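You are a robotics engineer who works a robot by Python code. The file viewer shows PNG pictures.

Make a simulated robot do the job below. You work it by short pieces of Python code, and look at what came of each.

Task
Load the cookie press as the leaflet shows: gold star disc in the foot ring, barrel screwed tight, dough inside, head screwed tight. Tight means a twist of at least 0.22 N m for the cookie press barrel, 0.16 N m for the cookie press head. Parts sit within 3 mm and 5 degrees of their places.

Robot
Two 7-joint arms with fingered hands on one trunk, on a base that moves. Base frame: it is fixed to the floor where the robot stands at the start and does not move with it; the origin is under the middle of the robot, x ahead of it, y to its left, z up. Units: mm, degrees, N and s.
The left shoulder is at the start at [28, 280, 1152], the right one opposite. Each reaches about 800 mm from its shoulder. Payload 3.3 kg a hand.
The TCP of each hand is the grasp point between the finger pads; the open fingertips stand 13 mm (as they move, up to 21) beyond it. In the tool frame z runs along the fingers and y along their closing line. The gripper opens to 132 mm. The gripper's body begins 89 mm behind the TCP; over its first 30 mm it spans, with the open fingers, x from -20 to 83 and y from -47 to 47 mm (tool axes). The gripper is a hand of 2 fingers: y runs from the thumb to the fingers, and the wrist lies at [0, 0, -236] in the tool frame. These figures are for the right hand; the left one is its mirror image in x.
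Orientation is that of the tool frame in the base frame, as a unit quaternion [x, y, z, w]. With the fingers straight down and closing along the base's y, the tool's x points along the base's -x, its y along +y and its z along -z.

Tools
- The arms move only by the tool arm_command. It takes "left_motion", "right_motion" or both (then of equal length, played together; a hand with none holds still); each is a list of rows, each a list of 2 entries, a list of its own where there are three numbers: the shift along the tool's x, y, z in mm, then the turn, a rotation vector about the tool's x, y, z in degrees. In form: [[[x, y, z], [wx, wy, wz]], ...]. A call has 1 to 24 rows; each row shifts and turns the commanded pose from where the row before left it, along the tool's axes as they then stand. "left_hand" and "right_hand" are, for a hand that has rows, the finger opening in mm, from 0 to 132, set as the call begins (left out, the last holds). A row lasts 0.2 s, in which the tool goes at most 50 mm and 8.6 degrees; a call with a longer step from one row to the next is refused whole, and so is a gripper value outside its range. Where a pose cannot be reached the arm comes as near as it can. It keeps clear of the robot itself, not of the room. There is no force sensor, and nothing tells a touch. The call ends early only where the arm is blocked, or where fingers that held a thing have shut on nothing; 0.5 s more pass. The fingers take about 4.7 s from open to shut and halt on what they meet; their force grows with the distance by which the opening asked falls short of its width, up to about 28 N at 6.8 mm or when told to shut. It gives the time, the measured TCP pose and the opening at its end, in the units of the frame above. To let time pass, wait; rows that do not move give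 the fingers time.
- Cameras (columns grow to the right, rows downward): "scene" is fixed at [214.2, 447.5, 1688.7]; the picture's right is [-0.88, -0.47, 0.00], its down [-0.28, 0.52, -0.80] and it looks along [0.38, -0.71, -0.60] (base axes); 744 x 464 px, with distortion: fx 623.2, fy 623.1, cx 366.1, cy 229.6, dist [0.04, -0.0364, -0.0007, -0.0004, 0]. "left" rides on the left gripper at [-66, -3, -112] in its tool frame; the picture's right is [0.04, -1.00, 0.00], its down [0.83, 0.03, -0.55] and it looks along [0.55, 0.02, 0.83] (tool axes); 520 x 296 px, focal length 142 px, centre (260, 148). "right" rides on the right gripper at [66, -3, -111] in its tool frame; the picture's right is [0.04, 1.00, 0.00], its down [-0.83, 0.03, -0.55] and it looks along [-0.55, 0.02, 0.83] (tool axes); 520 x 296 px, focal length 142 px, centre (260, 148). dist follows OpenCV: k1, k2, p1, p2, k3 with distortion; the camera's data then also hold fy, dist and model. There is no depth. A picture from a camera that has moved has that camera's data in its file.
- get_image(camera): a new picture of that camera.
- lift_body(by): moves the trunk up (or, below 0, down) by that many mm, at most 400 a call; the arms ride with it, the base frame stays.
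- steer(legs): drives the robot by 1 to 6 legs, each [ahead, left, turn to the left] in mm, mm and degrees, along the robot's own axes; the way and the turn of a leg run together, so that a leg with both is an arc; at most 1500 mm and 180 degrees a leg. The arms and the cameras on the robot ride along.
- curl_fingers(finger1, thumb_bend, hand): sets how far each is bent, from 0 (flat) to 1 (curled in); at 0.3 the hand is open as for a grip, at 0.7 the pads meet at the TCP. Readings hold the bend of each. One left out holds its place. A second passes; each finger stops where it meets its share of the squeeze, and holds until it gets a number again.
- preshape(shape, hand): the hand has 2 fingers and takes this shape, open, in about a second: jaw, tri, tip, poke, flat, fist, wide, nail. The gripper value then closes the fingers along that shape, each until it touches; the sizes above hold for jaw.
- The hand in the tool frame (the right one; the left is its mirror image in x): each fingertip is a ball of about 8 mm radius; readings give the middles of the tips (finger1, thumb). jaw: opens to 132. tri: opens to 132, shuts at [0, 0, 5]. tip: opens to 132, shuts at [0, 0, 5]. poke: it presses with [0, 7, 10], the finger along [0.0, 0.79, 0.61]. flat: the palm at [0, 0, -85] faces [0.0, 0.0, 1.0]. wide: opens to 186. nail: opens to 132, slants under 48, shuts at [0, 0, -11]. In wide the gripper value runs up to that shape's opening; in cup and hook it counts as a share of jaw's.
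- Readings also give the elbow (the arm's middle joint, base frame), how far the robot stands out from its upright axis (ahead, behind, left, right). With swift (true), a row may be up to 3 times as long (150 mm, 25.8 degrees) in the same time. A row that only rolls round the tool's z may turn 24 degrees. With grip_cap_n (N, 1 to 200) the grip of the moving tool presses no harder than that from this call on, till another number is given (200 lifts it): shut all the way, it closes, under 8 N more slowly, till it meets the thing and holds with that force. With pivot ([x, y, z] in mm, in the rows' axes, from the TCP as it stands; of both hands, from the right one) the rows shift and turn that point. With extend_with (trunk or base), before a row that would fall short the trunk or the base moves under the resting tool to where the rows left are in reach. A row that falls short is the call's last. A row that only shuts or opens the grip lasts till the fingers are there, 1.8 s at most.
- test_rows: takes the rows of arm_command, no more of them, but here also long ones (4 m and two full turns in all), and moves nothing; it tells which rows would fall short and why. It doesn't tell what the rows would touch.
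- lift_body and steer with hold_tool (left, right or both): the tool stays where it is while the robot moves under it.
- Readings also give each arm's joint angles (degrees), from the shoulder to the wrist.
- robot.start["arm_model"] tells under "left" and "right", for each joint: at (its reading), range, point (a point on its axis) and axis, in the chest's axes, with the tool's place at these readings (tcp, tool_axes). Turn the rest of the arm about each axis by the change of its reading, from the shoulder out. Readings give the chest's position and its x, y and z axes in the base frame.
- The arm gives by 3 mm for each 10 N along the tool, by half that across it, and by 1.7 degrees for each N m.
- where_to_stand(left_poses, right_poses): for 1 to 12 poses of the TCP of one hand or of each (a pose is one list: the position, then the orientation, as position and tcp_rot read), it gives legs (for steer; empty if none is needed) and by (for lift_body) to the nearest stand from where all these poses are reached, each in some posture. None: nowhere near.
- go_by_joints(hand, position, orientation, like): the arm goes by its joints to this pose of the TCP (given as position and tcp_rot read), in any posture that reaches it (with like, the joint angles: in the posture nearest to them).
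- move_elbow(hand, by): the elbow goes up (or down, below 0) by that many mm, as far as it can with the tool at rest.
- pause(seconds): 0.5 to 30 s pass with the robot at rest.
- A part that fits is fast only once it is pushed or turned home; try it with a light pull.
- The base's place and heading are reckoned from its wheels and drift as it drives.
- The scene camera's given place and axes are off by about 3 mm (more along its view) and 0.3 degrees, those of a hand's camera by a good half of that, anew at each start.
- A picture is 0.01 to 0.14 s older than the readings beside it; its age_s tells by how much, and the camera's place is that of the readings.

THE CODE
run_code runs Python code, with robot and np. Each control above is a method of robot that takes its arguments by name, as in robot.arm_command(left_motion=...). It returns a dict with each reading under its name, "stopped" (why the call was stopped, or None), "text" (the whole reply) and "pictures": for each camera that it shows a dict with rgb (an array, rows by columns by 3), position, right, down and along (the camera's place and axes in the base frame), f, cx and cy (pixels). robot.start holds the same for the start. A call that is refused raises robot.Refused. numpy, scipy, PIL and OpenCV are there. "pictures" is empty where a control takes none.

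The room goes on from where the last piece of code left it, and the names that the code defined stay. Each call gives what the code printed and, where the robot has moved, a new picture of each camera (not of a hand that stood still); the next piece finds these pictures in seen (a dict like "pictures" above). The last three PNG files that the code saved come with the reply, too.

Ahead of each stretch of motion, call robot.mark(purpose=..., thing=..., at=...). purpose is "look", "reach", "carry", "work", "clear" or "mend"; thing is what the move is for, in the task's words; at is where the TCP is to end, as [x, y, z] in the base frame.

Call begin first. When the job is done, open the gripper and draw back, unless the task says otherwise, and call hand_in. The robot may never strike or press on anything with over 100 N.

Request:
begin()

```text
The code runs in /workdir/runs/start0.
time_s: 0.0
left_position: [352.6, 281.2, 984.0]
left_tcp_rot: [-0.001, 1.0, 0.0, -0.001]
left_opening: 131.8
left_shape: jaw
left_bend: [0.3, 0.3]
left_fingertips: [[0.3, 73.9, 5.5], [-0.2, -74.9, 4.5]]
left_joint angles: [129.9, 40.2, -108.8, 115.8, -83.7, 28.0, -107.5]
left_elbow: [224.4, 444.5, 1291.5]
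right_position: [333.2, -378.5, 1108.7]
right_tcp_rot: [0.001, 1.0, 0.0, -0.001]
right_opening: 131.8
right_shape: jaw
right_bend: [0.3, 0.3]
right_fingertips: [[0.2, 74.1, 4.8], [0.1, -73.7, 5.8]]
right_joint angles: [-12.2, 146.4, 30.8, 102.6, -78.6, 53.0, 41.8]
right_elbow: [116.8, -431.8, 1389.5]
trunk travel left (down, up): [-434.0, 327.0]
robot x, y, heading: [0.5, 4.4, 0.3]
stands out: [443.0, 280.0, 515.0, 505.0]
chest position: [11.8, -0.7, 1152.5]
chest axes: [[0.9991, 0.0, -0.0419], [0.0, 1.0, 0.0002], [0.0419, -0.0002, 0.9991]]
at 0 s; pictures: scene, right, left
```

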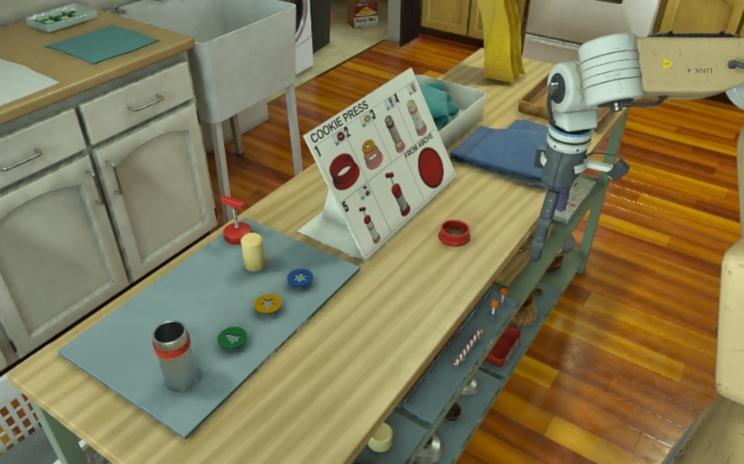

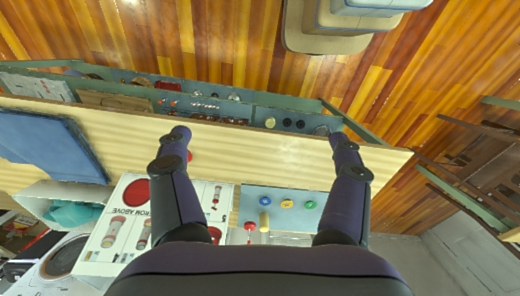

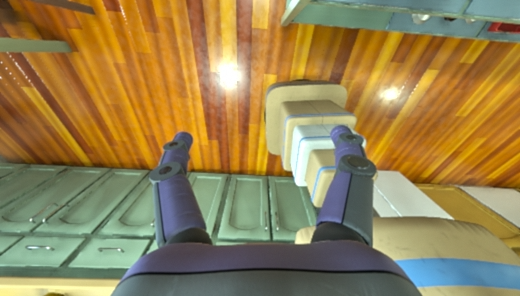

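```python
import cv2, json
from PIL import Image
print(robot.start.keys())
for k,v in robot.start.items():
    if k not in('pictures','text'): print(k,v)
P=robot.start['pictures']
for c in P:
    print(c,{k:v for k,v in P[c].items() if k!='rgb'})
def crop(img,box,s,name,interp=cv2.INTER_CUBIC):
    x0,y0,x1,y1=box
    im=cv2.resize(np.ascontiguousarray(img[y0:y1,x0:x1]),None,fx=s,fy=s,interpolation=interp)
    Image.fromarray(im).save(name)
S=P['scene']['rgb']
crop(S,(290,55,480,270),5,'a.png')
crop(S,(130,180,330,400),5,'b.png')
```

```text
dict_keys(['stopped', 'text', 'time_s', 'left_position', 'left_tcp_rot', 'left_opening', 'left_shape', 'left_bend', 'left_fingertips', 'left_joint angles', 'left_elbow', 'right_position', 'right_tcp_rot', 'right_opening', 'right_shape', 'right_bend', 'right_fingertips', 'right_joint angles', 'right_elbow', 'trunk travel left (down, up)', 'robot x, y, heading', 'stands out', 'chest position', 'chest axes', 'pictures', 'arm_model'])
stopped None
time_s 0.0
left_position [352.6, 281.2, 984.0]
left_tcp_rot [-0.001, 1.0, 0.0, -0.001]
left_opening 131.8
left_shape jaw
left_bend [0.3, 0.3]
left_fingertips [[0.3, 73.9, 5.5], [-0.2, -74.9, 4.5]]
left_joint angles [129.9, 40.2, -108.8, 115.8, -83.7, 28.0, -107.5]
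left_elbow [224.4, 444.5, 1291.5]
right_position [333.2, -378.5, 1108.7]
right_tcp_rot [0.001, 1.0, 0.0, -0.001]
right_opening 131.8
right_shape jaw
right_bend [0.3, 0.3]
right_fingertips [[0.2, 74.1, 4.8], [0.1, -73.7, 5.8]]
right_joint angles [-12.2, 146.4, 30.8, 102.6, -78.6, 53.0, 41.8]
right_elbow [116.8, -431.8, 1389.5]
trunk travel left (down, up) [-434.0, 327.0]
robot x, y, heading [0.5, 4.4, 0.3]
stands out [443.0, 280.0, 515.0, 505.0]
chest position [11.8, -0.7, 1152.5]
chest axes [[0.9991, 0.0, -0.0419], [0.0, 1.0, 0.0002], [0.0419, -0.0002, 0.9991]]
arm_model {'left': {'at': [129.87, 40.17, -108.79, 115.77, -83.68, 28.04, -107.51], 'range': [[-66.0, 170.0], [-23.0, 147.0], [-147.0, 147.0], [2.0, 144.0], [-84.0, 84.0], [-115.0, 115.0], [-172.0, 172.0]], 'point': [[16.3, 214.4, 0.8], [16.3, 280.5, 0.8], [67.4, 336.8, 43.7], [205.7, 447.9, 148.1], [298.9, 270.8, 146.2], [333.3, 280.9, 85.2], [335.7, 280.9, 30.3]], 'axis': [[0.0, -1.0, 0.0002], [-0.6435, 0.0002, 0.7654], [-0.5849, -0.6452, -0.4916], [0.4502, 0.2459, -0.8584], [-0.8201, -0.2664, -0.5065], [-0.3015, 0.9534, -0.0132], [-0.0438, 0.0, 0.999]], 'slides': [False, False, False, False, False, False, False], 'tcp': [343.6, 280.9, -150.9], 'tool_axes': [[-0.999, -0.001, -0.0438], [-0.001, 1.0, -0.0001], [0.0438, 0.0, -0.999]]}, 'right': {'at': [-12.24, 146.38, 30.8, 102.58, -78.63, 53.02, 41.81], 'range': [[-66.0, 170.0], [-23.0, 147.0], [-147.0, 147.0], [2.0, 144.0], [-84.0, 84.0], [-115.0, 115.0], [-172.0, 172.0]], 'point': [[16.3, -213.9, 0.9], [16.3, -280.0, 0.9], [31.5, -328.3, 72.0], [92.4, -429.1, 240.8], [269.0, -335.5, 247.7], [308.6, -377.7, 206.9], [311.0, -377.7, 151.9]], 'axis': [[0.0, -1.0, 0.0002], [-0.9779, 0.0001, 0.2089], [0.1739, -0.5536, 0.8144], [-0.4013, 0.7154, 0.572], [0.3656, -0.4475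, 0.8162], [0.7442, 0.6672, 0.0324], [0.0442, -0.0009, -0.999]], 'slides': [False, False, False, False, False, False, False], 'tcp': [319.1, -377.9, -29.2], 'tool_axes': [[-0.999, -0.0006, -0.0442], [-0.0006, 1.0, -0.0009], [0.0442, -0.0009, -0.999]]}}
scene {'position': array([ 214.2,  447.5, 1688.7]), 'right': array([-0.8801, -0.4749,  0.    ]), 'down': array([-0.2831,  0.5246, -0.8029]), 'along': array([ 0.3813, -0.7066, -0.5961]), 'f': 623.2, 'cx': 366.1, 'cy': 229.6, 'fy': 623.1, 'dist': array([ 0.04  , -0.0364, -0.0007, -0.0004,  0.    ]), 'model': 'radial', 'age_s': 0.085}
right {'position': array([ 268.8, -380.1, 1218.4]), 'right': array([-4.210e-02,  9.991e-01,  9.000e-04]), 'down': array([0.8333, 0.0345, 0.5516]), 'along': array([ 0.5512,  0.024 , -0.8341]), 'f': 141.5, 'cx': 260.0, 'cy': 148.0, 'age_s': 0.04}
left {'position': array([ 417.9,  278. , 1096.7]), 'right': array([-4.110e-02, -9.992e-01,  8.000e-04]), 'down': array([-0.8316,  0.0346,  0.5543]), 'along': array([-0.5539,  0.0222, -0.8323]), 'f': 141.5, 'cx': 260.0, 'cy': 148.0, 'age_s': 0.019}
at 0 s; pictures: a.png, b.png
```

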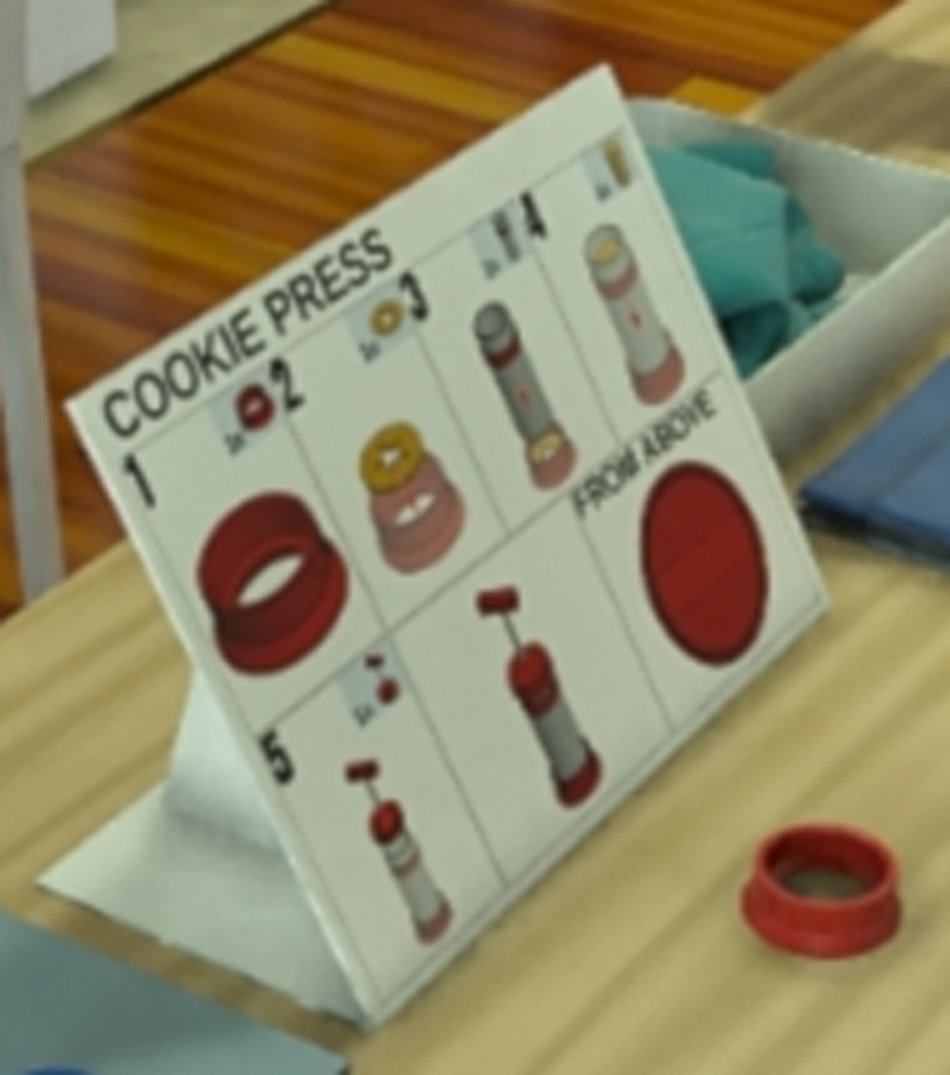

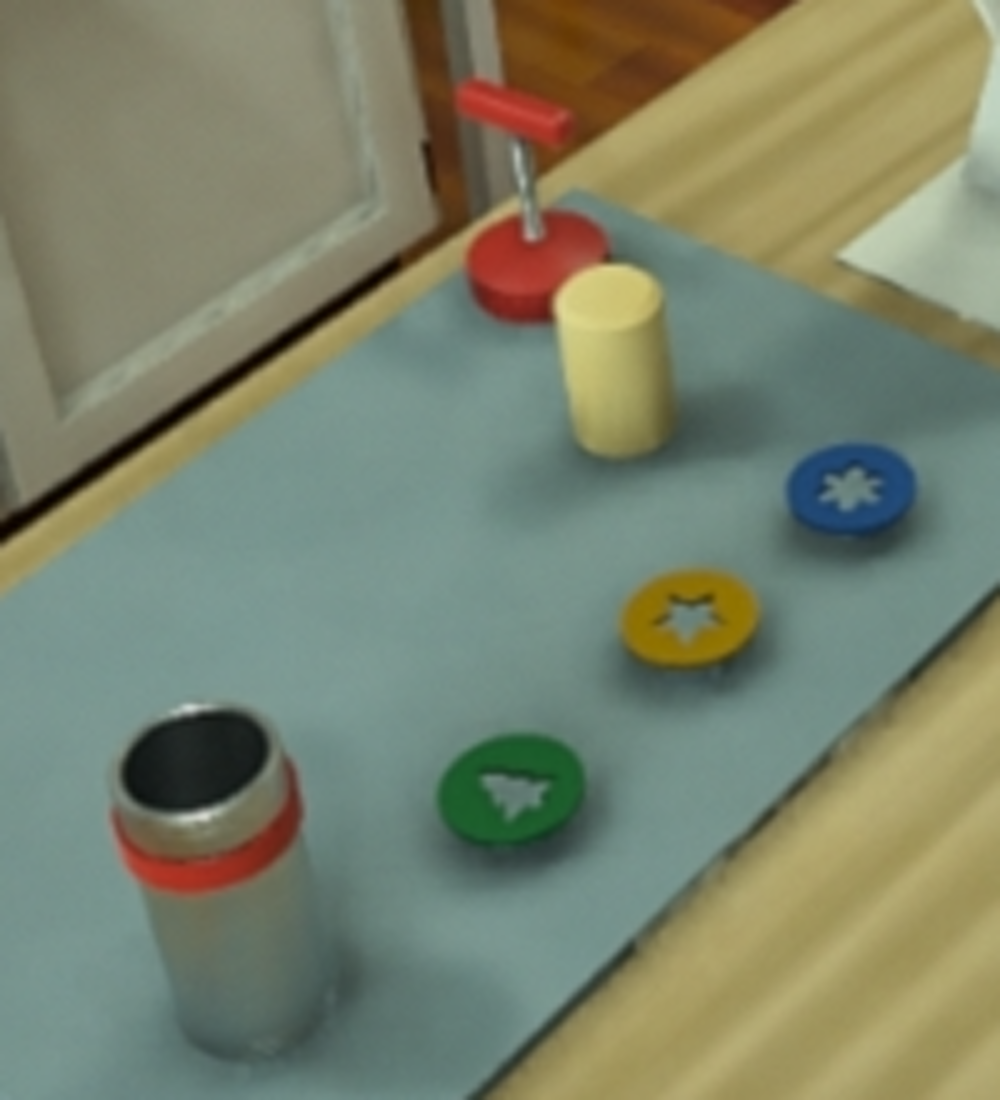

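```python
R=P['right']['rgb']
crop(R,(60,110,340,290),4,'a.png')
crop(R,(220,175,340,255),9,'b.png')
crop(S,(420,200,490,260),14,'c.png')
def ray(cam,u,v):
    if 'dist' in cam:
        K=np.array([[cam['f'],0,cam['cx']],[0,cam['fy'],cam['cy']],[0,0,1]])
        x,y=cv2.undistortPoints(np.array([[[u,v]]],float),K,np.array(cam['dist']))[0,0]
    else:
        x=(u-cam['cx'])/cam['f']; y=(v-cam['cy'])/cam['f']
    d=np.array(cam['along'])+x*np.array(cam['right'])+y*np.array(cam['down'])
    return np.array(cam['position'],float),d/np.linalg.norm(d)
def atz(cam,u,v,z):
    o,d=ray(cam,u,v); return o+d*(z-o[2])/d[2]
def proj(cam,p):
    p=np.atleast_2d(np.array(p,float))-cam['position']
    x=p@cam['right']/(p@cam['along']); y=p@cam['down']/(p@cam['along'])
    if 'dist' in cam:
        k1,k2,p1,p2,k3=cam['dist']; r2=x*x+y*y
        s=1+k1*r2+k2*r2*r2+k3*r2**3
        x,y=x*s+2*p1*x*y+p2*(r2+2*x*x), y*s+p1*(r2+2*y*y)+2*p2*x*y
    return np.stack([cam['cx']+cam['f']*x,cam['cy']+cam.get('fy',cam['f'])*y],-1)
def tri(*obs):
    A=np.zeros((3,3));b=np.zeros(3)
    rs=[ray(*o) for o in obs]
    for o,d in rs:
        M=np.eye(3)-np.outer(d,d);A+=M;b+=M@o
    p=np.linalg.solve(A,b)
    return p.round(1),[round(float(np.linalg.norm(np.cross(p-o,d))),1) for o,d in rs]
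sc=P['scene'];rc=P['right']
print('blue',tri((sc,300.2,277.8),(rc,265,201)))
print('gold',tri((sc,268,303.5),(rc,287,203.5)))
print('green',tri((sc,232.3,338),(rc,310,204.5)))
```

```text
blue (array([ 790.1, -338.3,  843.9]), [4.4, 4.4])
gold (array([ 801.7, -242.8,  845.7]), [4.9, 4.9])
green (array([ 808.3, -140.2,  842.5]), [4.3, 4.3])
at 0 s; pictures: a.png, b.png, c.png
```

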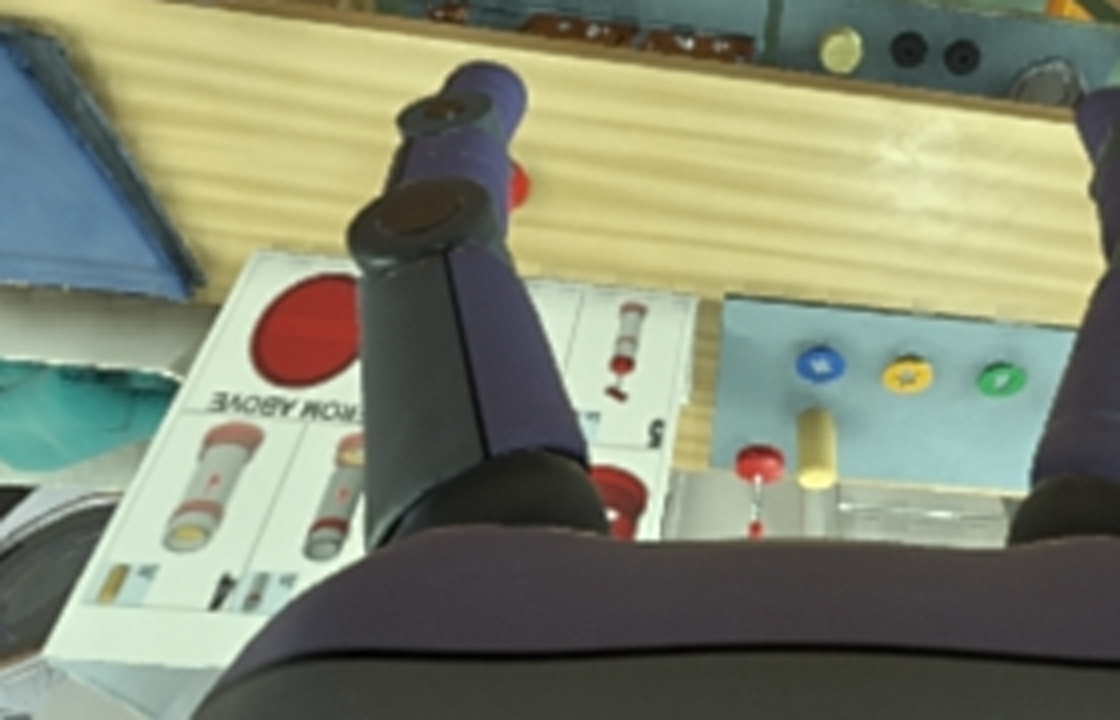

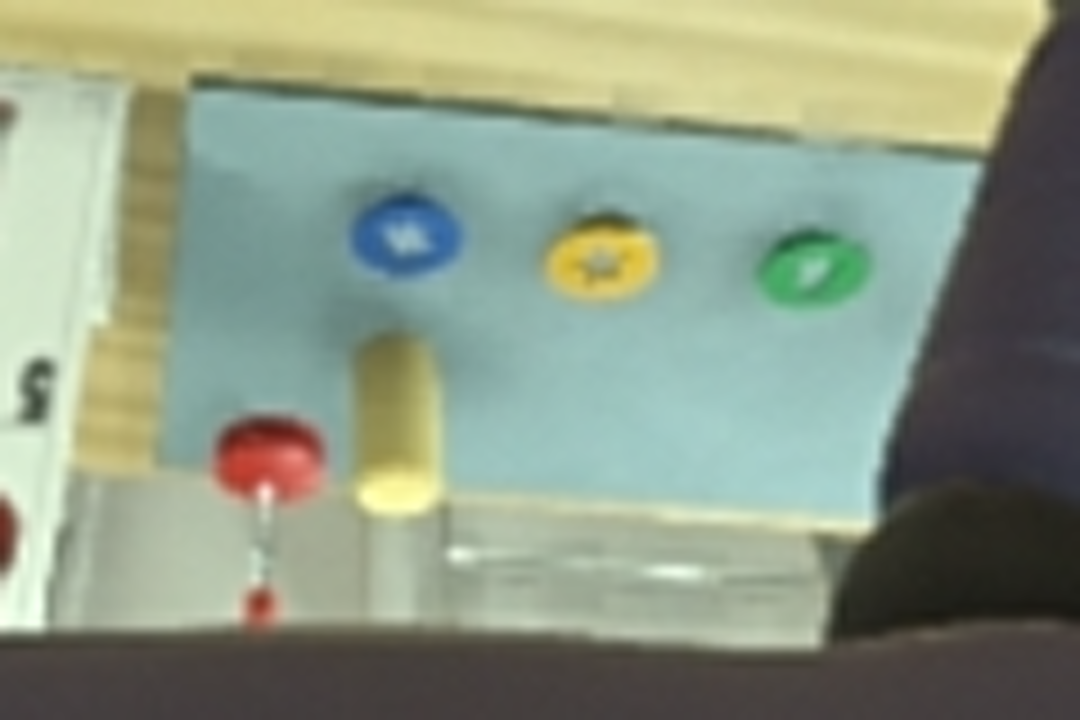

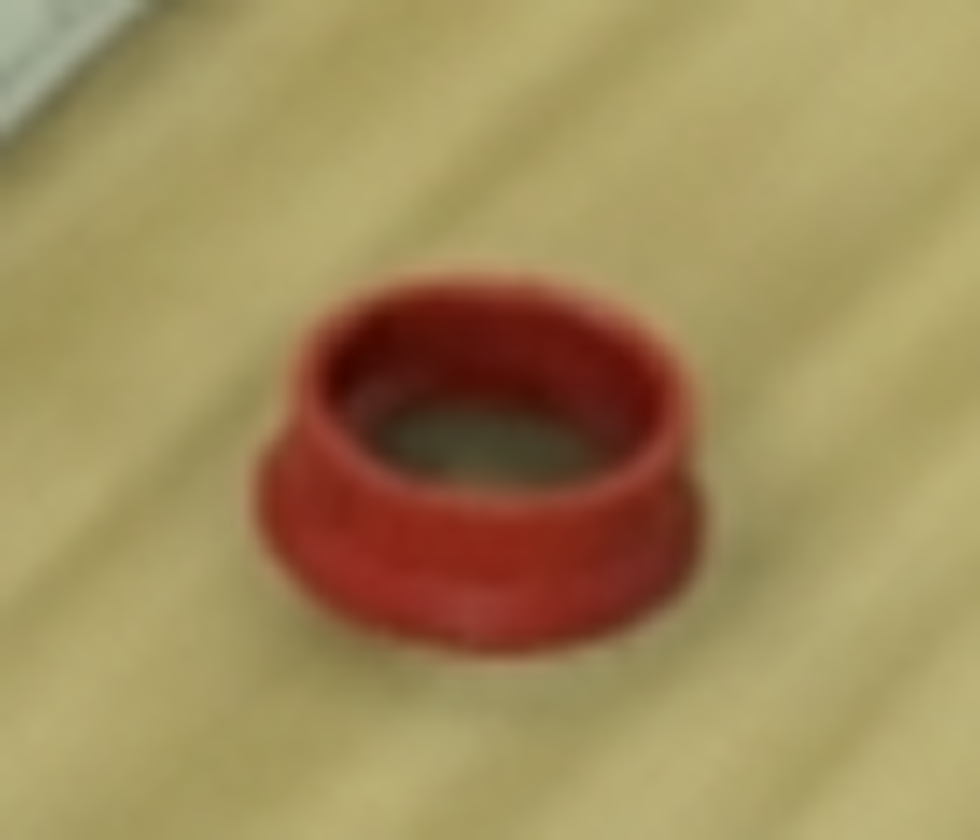

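```python
def cp(box,s,x,y): return box[0]+(x+.5)/s-.5, box[1]+(y+.5)/s-.5
Bs=(130,180);Br=(220,175)
for n,a,b in [('blue',(851,489),(406,237)),('gold',(690,617),(602,265)),('green',(511,788),(814,271)),('doughtop',(609,295),(398,490)),('headtop',(535,238),(266,485)),('handle',(515,110),(260,607)),('matcorner far',(574,188),(160,466))]:
    print(n,tri((sc,*cp(Bs,5,*a)),(rc,*cp(Br,9,*b))))
print('mat near corner',tri((sc,359.5,267.5),(rc,*cp(Br,9,190,86))))
for z in (825,835):
  print(z)
  for n,uv in dict(ringbase=(454.3,236),barrelbase=(181,381),edge1=(355,460),edge2=(530,237),edge3=(610,130),corner=(8,375),far=(220,228),leafL=(364,260),leafR=(456,176),matc=(186,437),matc2=(59,352),dough=(254.5,264),head=(238,236)).items():
    print(n,atz(sc,*uv,z).round())
print('leaf top L',tri((sc,303.5,136),(rc,224,270)))
print('leaf top R',tri((sc,411.5,68),(rc,71,275)))
print('leaf bot R',tri((sc,456,176),(rc,123.5,172.5)))
print('leaf bot L',tri((sc,364,260),(rc,234,184)))
```

```text
blue (array([ 792. , -339.7,  842.6]), [4.9, 4.9])
gold (array([ 804.2, -244.6,  845.5]), [4.1, 4.1])
green (array([ 809.2, -140.4,  843.3]), [4.9, 4.9])
doughtop (array([ 906.4, -338.6,  901.7]), [5.0, 5.0])
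headtop (array([1004.7, -406.3,  851.7]), [5.8, 5.8])
handle (array([1006.1, -407. ,  916.2]), [9.1, 9.1])
matcorner far (array([1035.4, -470.6,  827.5]), [6.7, 6.7])
mat near corner (array([ 707.5, -440.5,  828.7]), [4.5, 4.5])
825
ringbase [ 577. -651.  825.]
barrelbase [840. -33. 825.]
edge1 [498. -42. 825.]
edge2 [ 424. -729.  825.]
edge3 [  369. -1349.   825.]
corner [1116.   99.  825.]
far [1069. -420.  825.]
leafL [ 718. -476.  825.]
leafR [ 671. -896.  825.]
matc [756.  50. 825.]
matc2 [1082.   20.  825.]
dough [ 920. -352.  825.]
head [1013. -415.  825.]
835
ringbase [ 573. -638.  835.]
barrelbase [833. -27. 835.]
edge1 [494. -36. 835.]
edge2 [ 421. -715.  835.]
edge3 [  367. -1328.   835.]
corner [1106.  103.  835.]
far [1059. -410.  835.]
leafL [ 712. -466.  835.]
leafR [ 666. -881.  835.]
matc [749.  55. 835.]
matc2 [1072.   25.  835.]
dough [ 911. -343.  835.]
head [1004. -405.  835.]
leaf top L (array([ 860.5, -480.3, 1069.4]), [18.1, 18.1])
leaf top R (array([ 818. , -902.4, 1084.8]), [5.4, 5.4])
leaf bot R (array([ 666.5, -885.1,  825.5]), [5.8, 5.8])
leaf bot L (array([ 711.3, -468. ,  826.9]), [5.4, 5.4])
at 0 s; pictures: none, as the robot has not moved
```

```python
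from scipy.spatial.transform import Rotation as Rot
lc=P['left']
crop(P['left']['rgb'],(230,50,430,260),5,'a.png')
crop(R,(240,0,450,160),5,'b.png')
for z in (0,150,250):
    print(z,[atz(rc,*uv,z).round() for uv in [(284,45),(325,55),(365,50)]],[atz(lc,*uv,z).round() for uv in [(268,90),(305,80),(345,90),(268,150)]])
def Rdown(yaw=0,tilt=0,tdir=0):
    # fingers down, yaw about base z; then lean so that the fingers point by tilt toward heading tdir
    R0=np.array([[-1,0,0],[0,1,0],[0,0,-1.]])
    Rz=Rot.from_euler('z',yaw,degrees=True).as_matrix()
    ax=np.array([np.sin(np.radians(tdir)),-np.cos(np.radians(tdir)),0])
    return Rot.from_rotvec(ax*np.radians(tilt)).as_matrix()@Rz@R0
def pose(p,Rm): return [float(x) for x in p]+[float(x) for x in Rot.from_matrix(Rm).as_quat()]
for n,p in dict(gold=(804,-245,850),barrel=(835,-30,940),dough=(910,-342,890),head=(1005,-407,850),ring=(575,-648,860)).items():
  for t in (0,30,60):
    for h in ('left','right'):
        try:
            r=robot.where_to_stand(**{h+'_poses':[pose(p,Rdown(0,t,0))]})
            print(n,t,h,r['text'][:200])
        except robot.Refused as e: print(n,t,h,'refused',e)
```

```text
0 [array([ 207., -214.,    0.]), array([253.,  89.,   0.]), array([211., 363.,   0.])] [array([195., 228.,   0.]), array([251., -34.,   0.]), array([ 172., -335.,    0.]), array([-338.,  233.,    0.])]
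150 [array([ 215., -235.,  150.]), array([255.,  31., 150.]), array([219., 272., 150.])] [array([225., 235., 150.]), array([274.,   9., 150.]), array([ 205., -251.,  150.]), array([-234.,  239.,  150.])]
250 [array([ 220., -248.,  250.]), array([256.,  -7., 250.]), array([223., 211., 250.])] [array([246., 239., 250.]), array([289.,  37., 250.]), array([ 228., -195.,  250.]), array([-165.,  243.,  250.])]
gold 0 left legs: [[225.0, -75.0, 0.0], [0.0, 0.0, -60.0]]
by: 0.0
gold 0 right legs: [[225.0, 0.0, 0.0], [0.0, 0.0, 30.0]]
by: 0.0
gold 30 left legs: [[225.0, -150.0, 0.0], [0.0, 0.0, -30.0]]
by: 0.0
gold 30 right legs: [[225.0, 0.0, 0.0]]
by: 0.0
gold 60 left legs: [[150.0, -225.0, 0.0], [0.0, 0.0, -15.0]]
by: -100.0
gold 60 right legs: [[150.0, 0.0, 0.0]]
by: -100.0
barrel 0 left legs: [[225.0, -150.0, 0.0], [0.0, 0.0, -30.0]]
by: 0.0
barrel 0 right legs: [[225.0, 150.0, 0.0], [0.0, 0.0, 30.0]]
by: 0.0
barrel 30 left legs: [[225.0, -75.0, 0.0], [0.0, 0.0, -15.0]]
by: 0.0
barrel 30 right legs: [[225.0, 75.0, 0.0], [0.0, 0.0, 15.0]]
by: 0.0
barrel 60 left legs: [[225.0, -150.0, 0.0]]
by: 0.0
barrel 60 right legs: [[225.0, 75.0, 0.0]]
by: 0.0
dough 0 left legs: [[225.0, -150.0, 0.0], [0.0, 0.0, -90.0]]
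by: 0.0
dough 0 right legs: [[225.0, -150.0, 0.0], [0.0, 0.0, 60.0]]
by: 0.0
dough 30 left legs: [[225.0, -150.0, 0.0], [0.0, 0.0, -60.0]]
by: 0.0
dough 30 right legs: [[225.0, 0.0, 0.0], [0.0, 0.0, 30.0]]
by: 0.0
dough 60 left legs: [[150.0, -150.0, 0.0], [0.0, 0.0, -60.0]]
by: 0.0
dough 60 right legs: [[225.0, 0.0, 0.0]]
by: -100.0
head 0 left legs: None
by: None
head 0 right legs: None
by: None
head 30 left legs: [[225.0, -150.0, 0.0], [0.0, 0.0, -90.0]]
by: -100.0
head 30 right legs: [[225.0, -150.0, 0.0], [0.0, 0.0, 60.0]]
by: 0.0
head 60 left legs: [[150.0, -300.0, 0.0], [0.0, 0.0, -60.0]]
by: -100.0
head 60 right legs: [[225.0, 0.0, 0.0], [0.0, 0.0, 30.0]]
by: -100.0
ring 0 left legs: [[150.0, -525.0, 0.0], [0.0, 0.0, -30.0]]
by: 0.0
ring 0 right legs: [[225.0, -75.0, 0.0]]
by: 0.0
ring 30 left legs: [[150.0, -525.0, 0.0], [0.0, 0.0, -15.0]]
by: 0.0
ring 30 right legs: [[150.0, -75.0, 0.0]]
by: 0.0
ring 60 left legs: [[150.0, -600.0, 0.0]]
by: 0.0
ring 60 right legs: [[75.0, -75.0, 0.0]]
by: 0.0
at 0 s; pictures: scene, a.png, b.png
```

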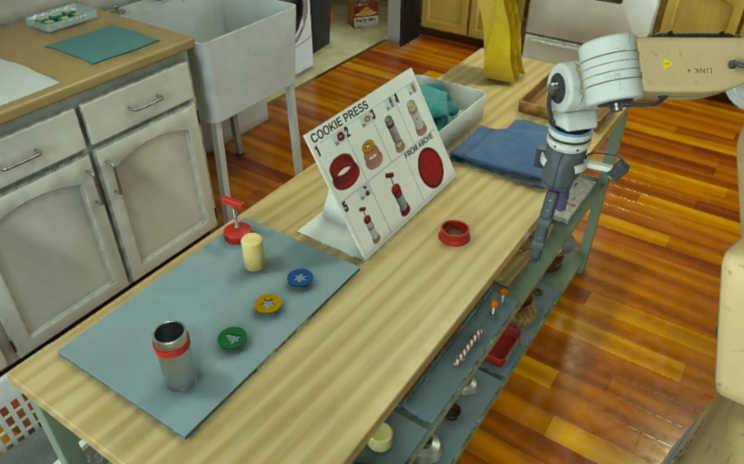

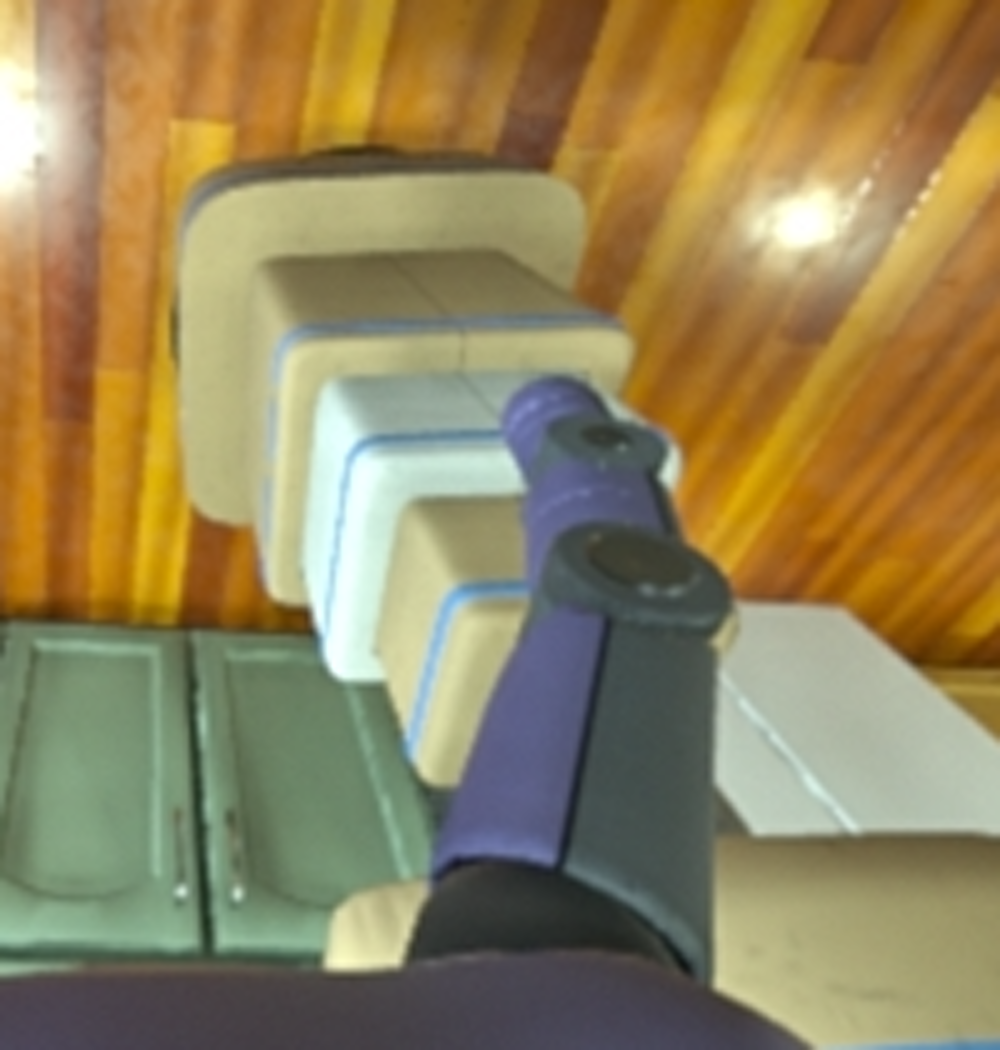

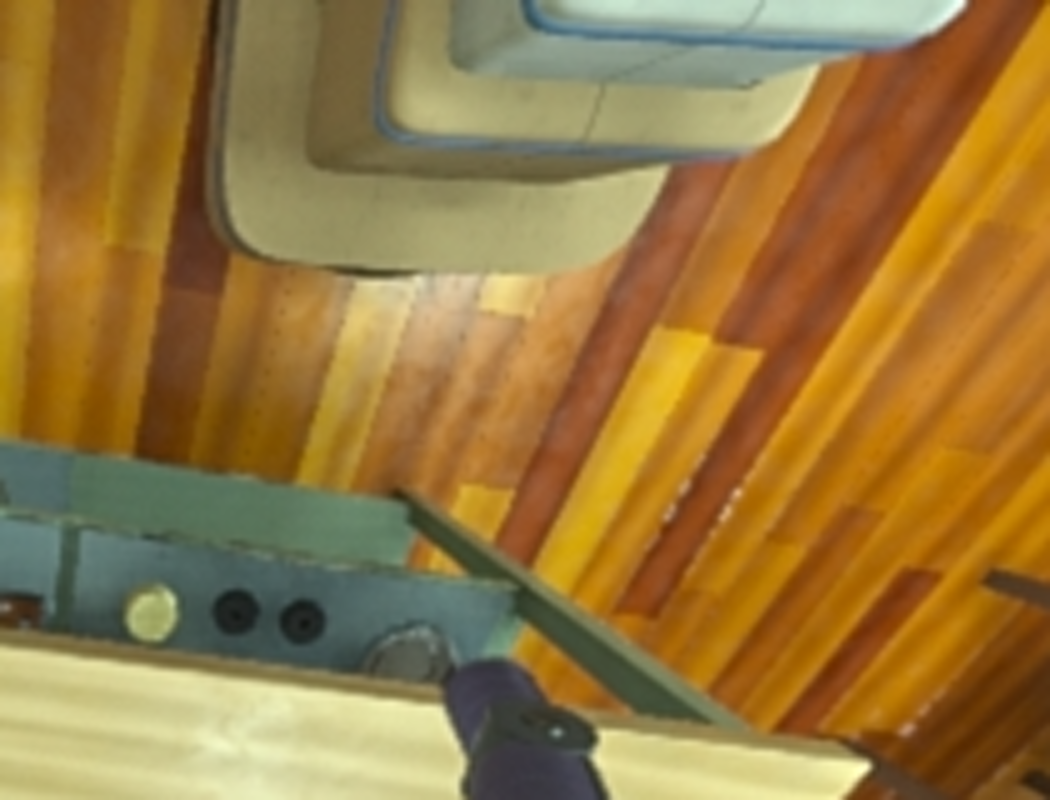

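```python
from scipy.optimize import least_squares
AM=robot.start['arm_model']
def rotm(ax,a):
    ax=np.array(ax,float);ax/=np.linalg.norm(ax)
    K=np.array([[0,-ax[2],ax[1]],[ax[2],0,-ax[0]],[-ax[1],ax[0],0]])
    return np.eye(3)+np.sin(a)*K+(1-np.cos(a))*K@K
def fk(h,q,full=False):
    m=AM[h];Rm=np.eye(3);t=np.zeros(3);pts=[];axs=[]
    for i in range(7):
        p=np.array(m['point'][i]);pts.append(Rm@p+t);axs.append(Rm@np.array(m['axis'][i]))
        Ri=rotm(m['axis'][i],np.radians(q[i]-m['at'][i]))
        t=t+Rm@(p-Ri@p);Rm=Rm@Ri
    pos=Rm@np.array(m['tcp'])+t;Rt=Rm@np.array(m['tool_axes']).T
    return (pos,Rt,np.array(pts),np.array(axs)) if full else (pos,Rt)
C0=np.array(robot.start['chest position']);CA0=np.array(robot.start['chest axes']).T
for h in AM:
    p,Rt=fk(h,AM[h]['at']);print(C0+CA0@p,(CA0@Rt).round(3))
def chest(X,Y,H,dz=0):
    Rz=rotm([0,0,1],np.radians(H));return np.array([X,Y,dz])+Rz@C0,Rz@CA0
def ik(h,p,Rm,ch,q0,marg=4,it=80):
    c,A=ch;p=A.T@(np.array(p,float)-c);Rm=A.T@Rm
    rg=np.array(AM[h]['range']);lo=rg[:,0]+marg;hi=rg[:,1]-marg
    q=np.clip(np.array(q0,float),lo,hi)
    for k in range(it):
        pp,RR,pts,axs=fk(h,q,True)
        e=np.r_[p-pp,200*Rot.from_matrix(Rm@RR.T).as_rotvec()]
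        if np.linalg.norm(e)<0.3:break
        J=np.vstack([np.cross(axs,pp-pts).T,200*axs.T])
        free=np.ones(7,bool)
        for _ in range(3):
            Jf=J*free
            dq=np.degrees(Jf.T@np.linalg.solve(Jf@Jf.T+100*np.eye(6),e))
            bad=((q<=lo+1e-6)&(dq<0))|((q>=hi-1e-6)&(dq>0))
            if not (bad&free).any():break
            free&=~bad
        dq*=min(1,20/np.abs(dq).max())
        q=np.clip(q+dq,lo,hi)
    return q,np.linalg.norm(e)
rng=np.random.default_rng(0)
def ikany(h,p,Rm,ch,n=8,marg=4):
    rg=np.array(AM[h]['range']);best=None
    for i in range(n):
        q0=AM[h]['at'] if i==0 else rng.uniform(rg[:,0],rg[:,1])
        q,e=ik(h,p,Rm,ch,q0,marg,50)
        if best is None or e<best[1]:best=(q,e)
        if e<1:break
    return best
import time
t=time.time();print(ikany('left',(804,-245,850),Rdown(-60),chest(190,-330,-60)),time.time()-t)
crop(S,(500,20,744,280),4,'a.png')
for n,uv in dict(leg_bottom=(320,99),shelf=(240,88),shelf2=(300,96),shelf3=(100,64)).items(): print(n,atz(rc,*uv,0).round(),atz(rc,*uv,100).round())
for n,uv in dict(corner=(414,152.5),e1=(240,128.5),e2=(120,112.5),e3=(20,99)).items(): print(n,atz(rc,*uv,827).round())
```

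```text
[348.76805 280.23018 987.39515] [[-1.    -0.001  0.002]
 [-0.001  1.     0.   ]
 [-0.002  0.    -1.   ]]
[ 329.38933 -378.59416 1109.88041] [[-1.    -0.001  0.002]
 [-0.001  1.    -0.001]
 [-0.002 -0.001 -1.   ]]
(array([ 159.64522438,   46.30632816,  142.99037445,  110.45611885,
        -18.81611266,   20.48514295, -151.43895783]), np.float64(0.018143254863543064)) 0.05106377601623535
leg_bottom [560. 138.   0.] [536.  95. 100.]
shelf [ 501. -530.    0.] [ 482. -518.  100.]
shelf2 [543. -35.   0.] [520. -63. 100.]
shelf3 [  378. -1560.     0.] [  369. -1464.   100.]
corner [524. 154. 827.]
e1 [ 459. -433.  827.]
e2 [ 423. -771.  827.]
e3 [  396. -1022.   827.]
at 0 s; pictures: a.png
```

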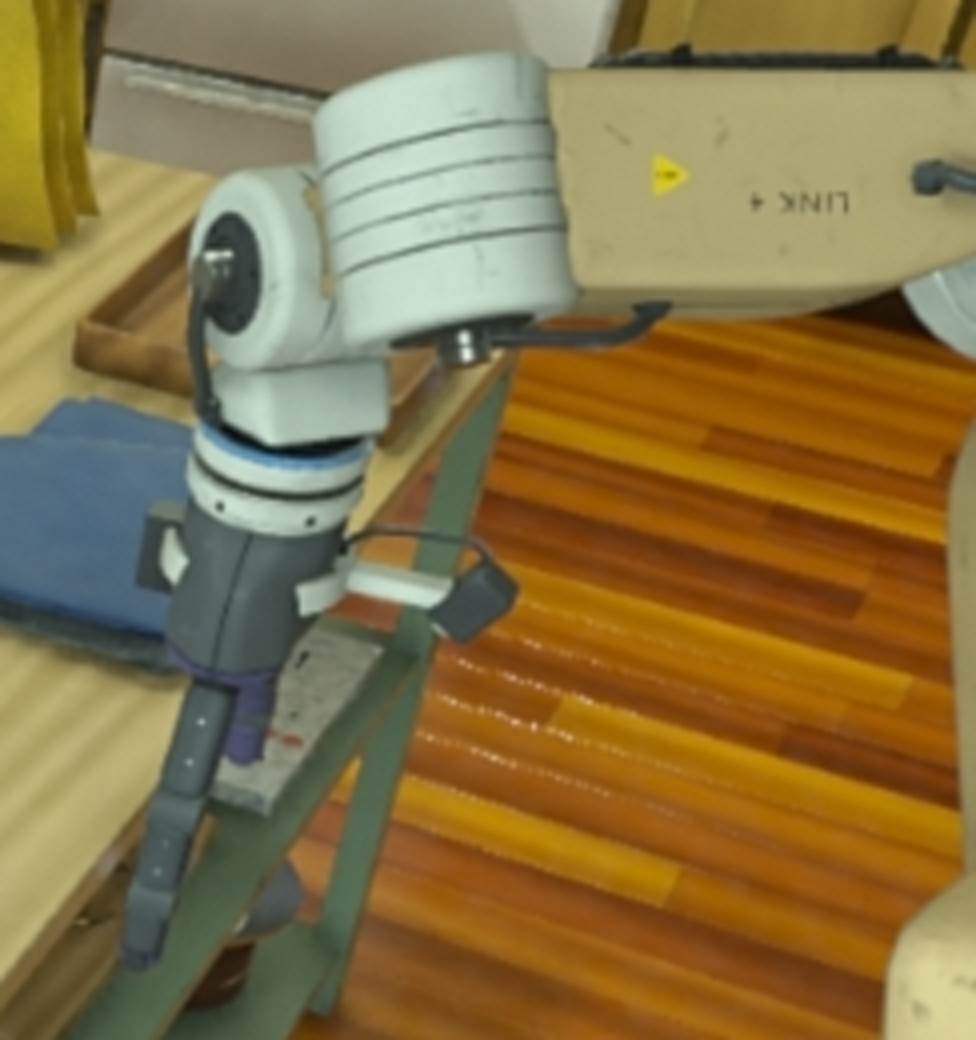

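```python
for z in (165,):
    pts=[atz(lc,*cp((230,50),5,*a),z) for a in [(183,400),(185,250),(192,218),(210,195),(245,181),(400,173),(520,173),(560,180),(580,200),(585,230),(190,490),(215,518),(245,526)]]
    for p in pts: print(p.round(),np.hypot(*p[:2]).round())
    pts=[atz(rc,*cp((240,0),5,*a),z) for a in [(222,50),(220,180),(235,232),(280,262),(400,270),(540,273),(610,255),(650,210)]]
    for p in pts: print('r',p.round(),np.hypot(*p[:2]).round())
def Rfrom(zdir,xhint):
    z=np.array(zdir,float);z/=np.linalg.norm(z);x=np.array(xhint,float);x=x-z*(x@z);x/=np.linalg.norm(x)
    return np.stack([x,np.cross(z,x),z],1)
def Rlean(h,head,tilt,flip=False):
    # fingers point toward heading, tilted from straight down; closing line level; camera on the upper/far side unless flip
    a=np.radians(head);t=np.radians(tilt);f=np.array([np.cos(a),np.sin(a),0])
    z=f*np.sin(t)+np.array([0,0,-np.cos(t)]);up=f*np.cos(t)+np.array([0,0,np.sin(t)])
    s=(1 if h=='right' else -1)*(-1 if flip else 1)
    return Rfrom(z,s*up)
ring=np.array([575,-648,827.])
for th in (10,20,30,45):
  r=robot.where_to_stand(left_poses=[pose((1005,-407,915),Rlean('left',-20,th)),pose((910,-342,890),Rlean('left',-20,0)),pose((575,-648,960),Rlean('left',-70,0))],right_poses=[pose((575,-648,845),Rlean('right',-15,65))])
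  print(th,r['text'])
  r=robot.where_to_stand(left_poses=[pose((1005,-407,915),Rlean('left',-20,th))])
  print(th,r['text'])
```

```text
[-43. 251. 165.] 255.0
[170. 245. 165.] 298.0
[210. 236. 165.] 315.0
[236. 213. 165.] 318.0
[250. 170. 165.] 303.0
[251. -18. 165.] 252.0
[ 245. -164.  165.] 295.0
[ 235. -215.  165.] 319.0
[ 211. -246.  165.] 324.0
[ 174. -263.  165.] 316.0
[-201.  243.  165.] 315.0
[-257.  203.  165.] 327.0
[-275.  154.  165.] 315.0
r [  61. -258.  165.] 265.0
r [ 171. -245.  165.] 299.0
r [ 220. -220.  165.] 311.0
r [ 247. -160.  165.] 295.0
r [249. -10. 165.] 249.0
r [245. 164. 165.] 295.0
r [223. 243. 165.] 330.0
r [178. 271. 165.] 324.0
10 legs: None
by: None
10 legs: [[225.0, -150.0, 0.0], [0.0, 0.0, -90.0]]
by: 0.0
20 legs: None
by: None
20 legs: [[225.0, -150.0, 0.0], [0.0, 0.0, -90.0]]
by: 0.0
30 legs: [[150.0, -300.0, 0.0], [0.0, 0.0, -60.0]]
by: 0.0
30 legs: [[225.0, -150.0, 0.0], [0.0, 0.0, -90.0]]
by: 0.0
45 legs: [[150.0, -300.0, 0.0], [0.0, 0.0, -60.0]]
by: 0.0
45 legs: [[225.0, -75.0, 0.0], [0.0, 0.0, -90.0]]
by: 0.0
at 0 s; pictures: scene
```

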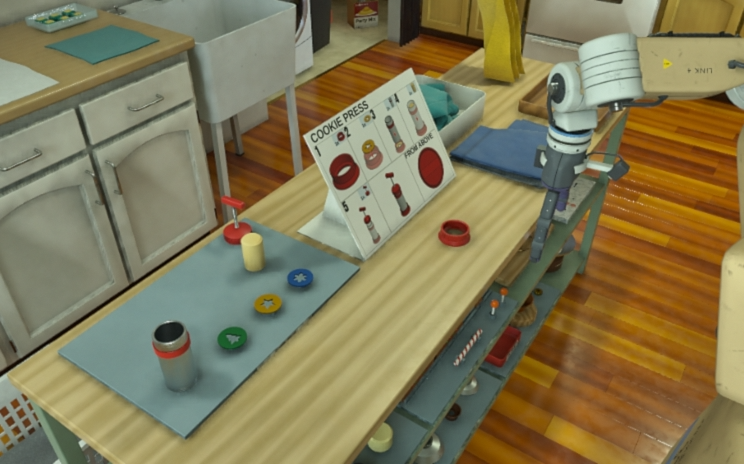

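```python
imgs=[robot.get_image(camera='scene')['pictures']['scene']['rgb'].astype(float) for i in range(6)]
S0=np.mean(imgs,0).round().astype(np.uint8)
print(np.std(imgs,0).mean())
def circ(c,r,n=72,Rm=np.eye(3)):
    a=np.linspace(0,2*np.pi,n,endpoint=False)
    return np.array(c,float)+(Rm@np.stack([r*np.cos(a),r*np.sin(a),0*a])).T
def over(cam,img,box,s,curves,name,gamma=1,dots=True):
    x0,y0,x1,y1=box
    im=cv2.resize(np.ascontiguousarray(img[y0:y1,x0:x1]),None,fx=s,fy=s,interpolation=cv2.INTER_CUBIC)
    if gamma!=1: im=(255*(im/255.)**gamma).astype(np.uint8)
    cols=[(0,255,255),(255,255,255),(0,255,0),(255,0,255),(0,0,255),(255,255,0)]
    for i,c in enumerate(curves):
        uv=(proj(cam,c)-[x0,y0]+.5)*s-.5
        for p in uv:
            if np.abs(p).max()<1e4: cv2.circle(im,(int(round(p[0])),int(round(p[1]))),1,cols[i%6],-1)
    Image.fromarray(im).save(name)
    return im
def fitc(cam,box,s,pts,z):
    Q=np.array([atz(cam,*cp(box,s,*p),z)[:2] for p in pts])
    r=least_squares(lambda v:np.linalg.norm(Q-v[:2],axis=1)-v[2],[*Q.mean(0),25]);return r.x.round(1),r.fun.round(1)
b=(420,200)
print('ring top',fitc(sc,b,14,[(292,385),(490,268),(696,410),(495,512),(350,305),(635,315),(640,478),(350,465)],853))
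print('ring in',fitc(sc,b,14,[(318,380),(490,287),(668,405),(495,490)],853))
print('ring foot',fitc(sc,b,14,[(253,495),(300,585),(400,640),(500,655),(620,630),(706,520)],827))
crop(S0,(140,310,215,400),11,'a.png')
crop(S0,(210,190,280,280),11,'b.png')
crop(S0,(245,285,295,325),18,'c.png')
```

```text
0.6615579494265559
ring top (array([ 576.5, -646. ,   32.4]), array([ 0.1,  1.2, -0.1,  0.8, -1.3, -0. , -0.8,  0.2]))
ring in (array([ 576.8, -646.3,   27.9]), array([ 0.1, -0.1,  0.1, -0.2]))
ring foot (array([ 576.9, -646.4,   36.7]), array([ 0.1, -0.4,  0.3,  0.4, -0.6,  0.2]))
at 0 s; pictures: a.png, b.png, c.png
```

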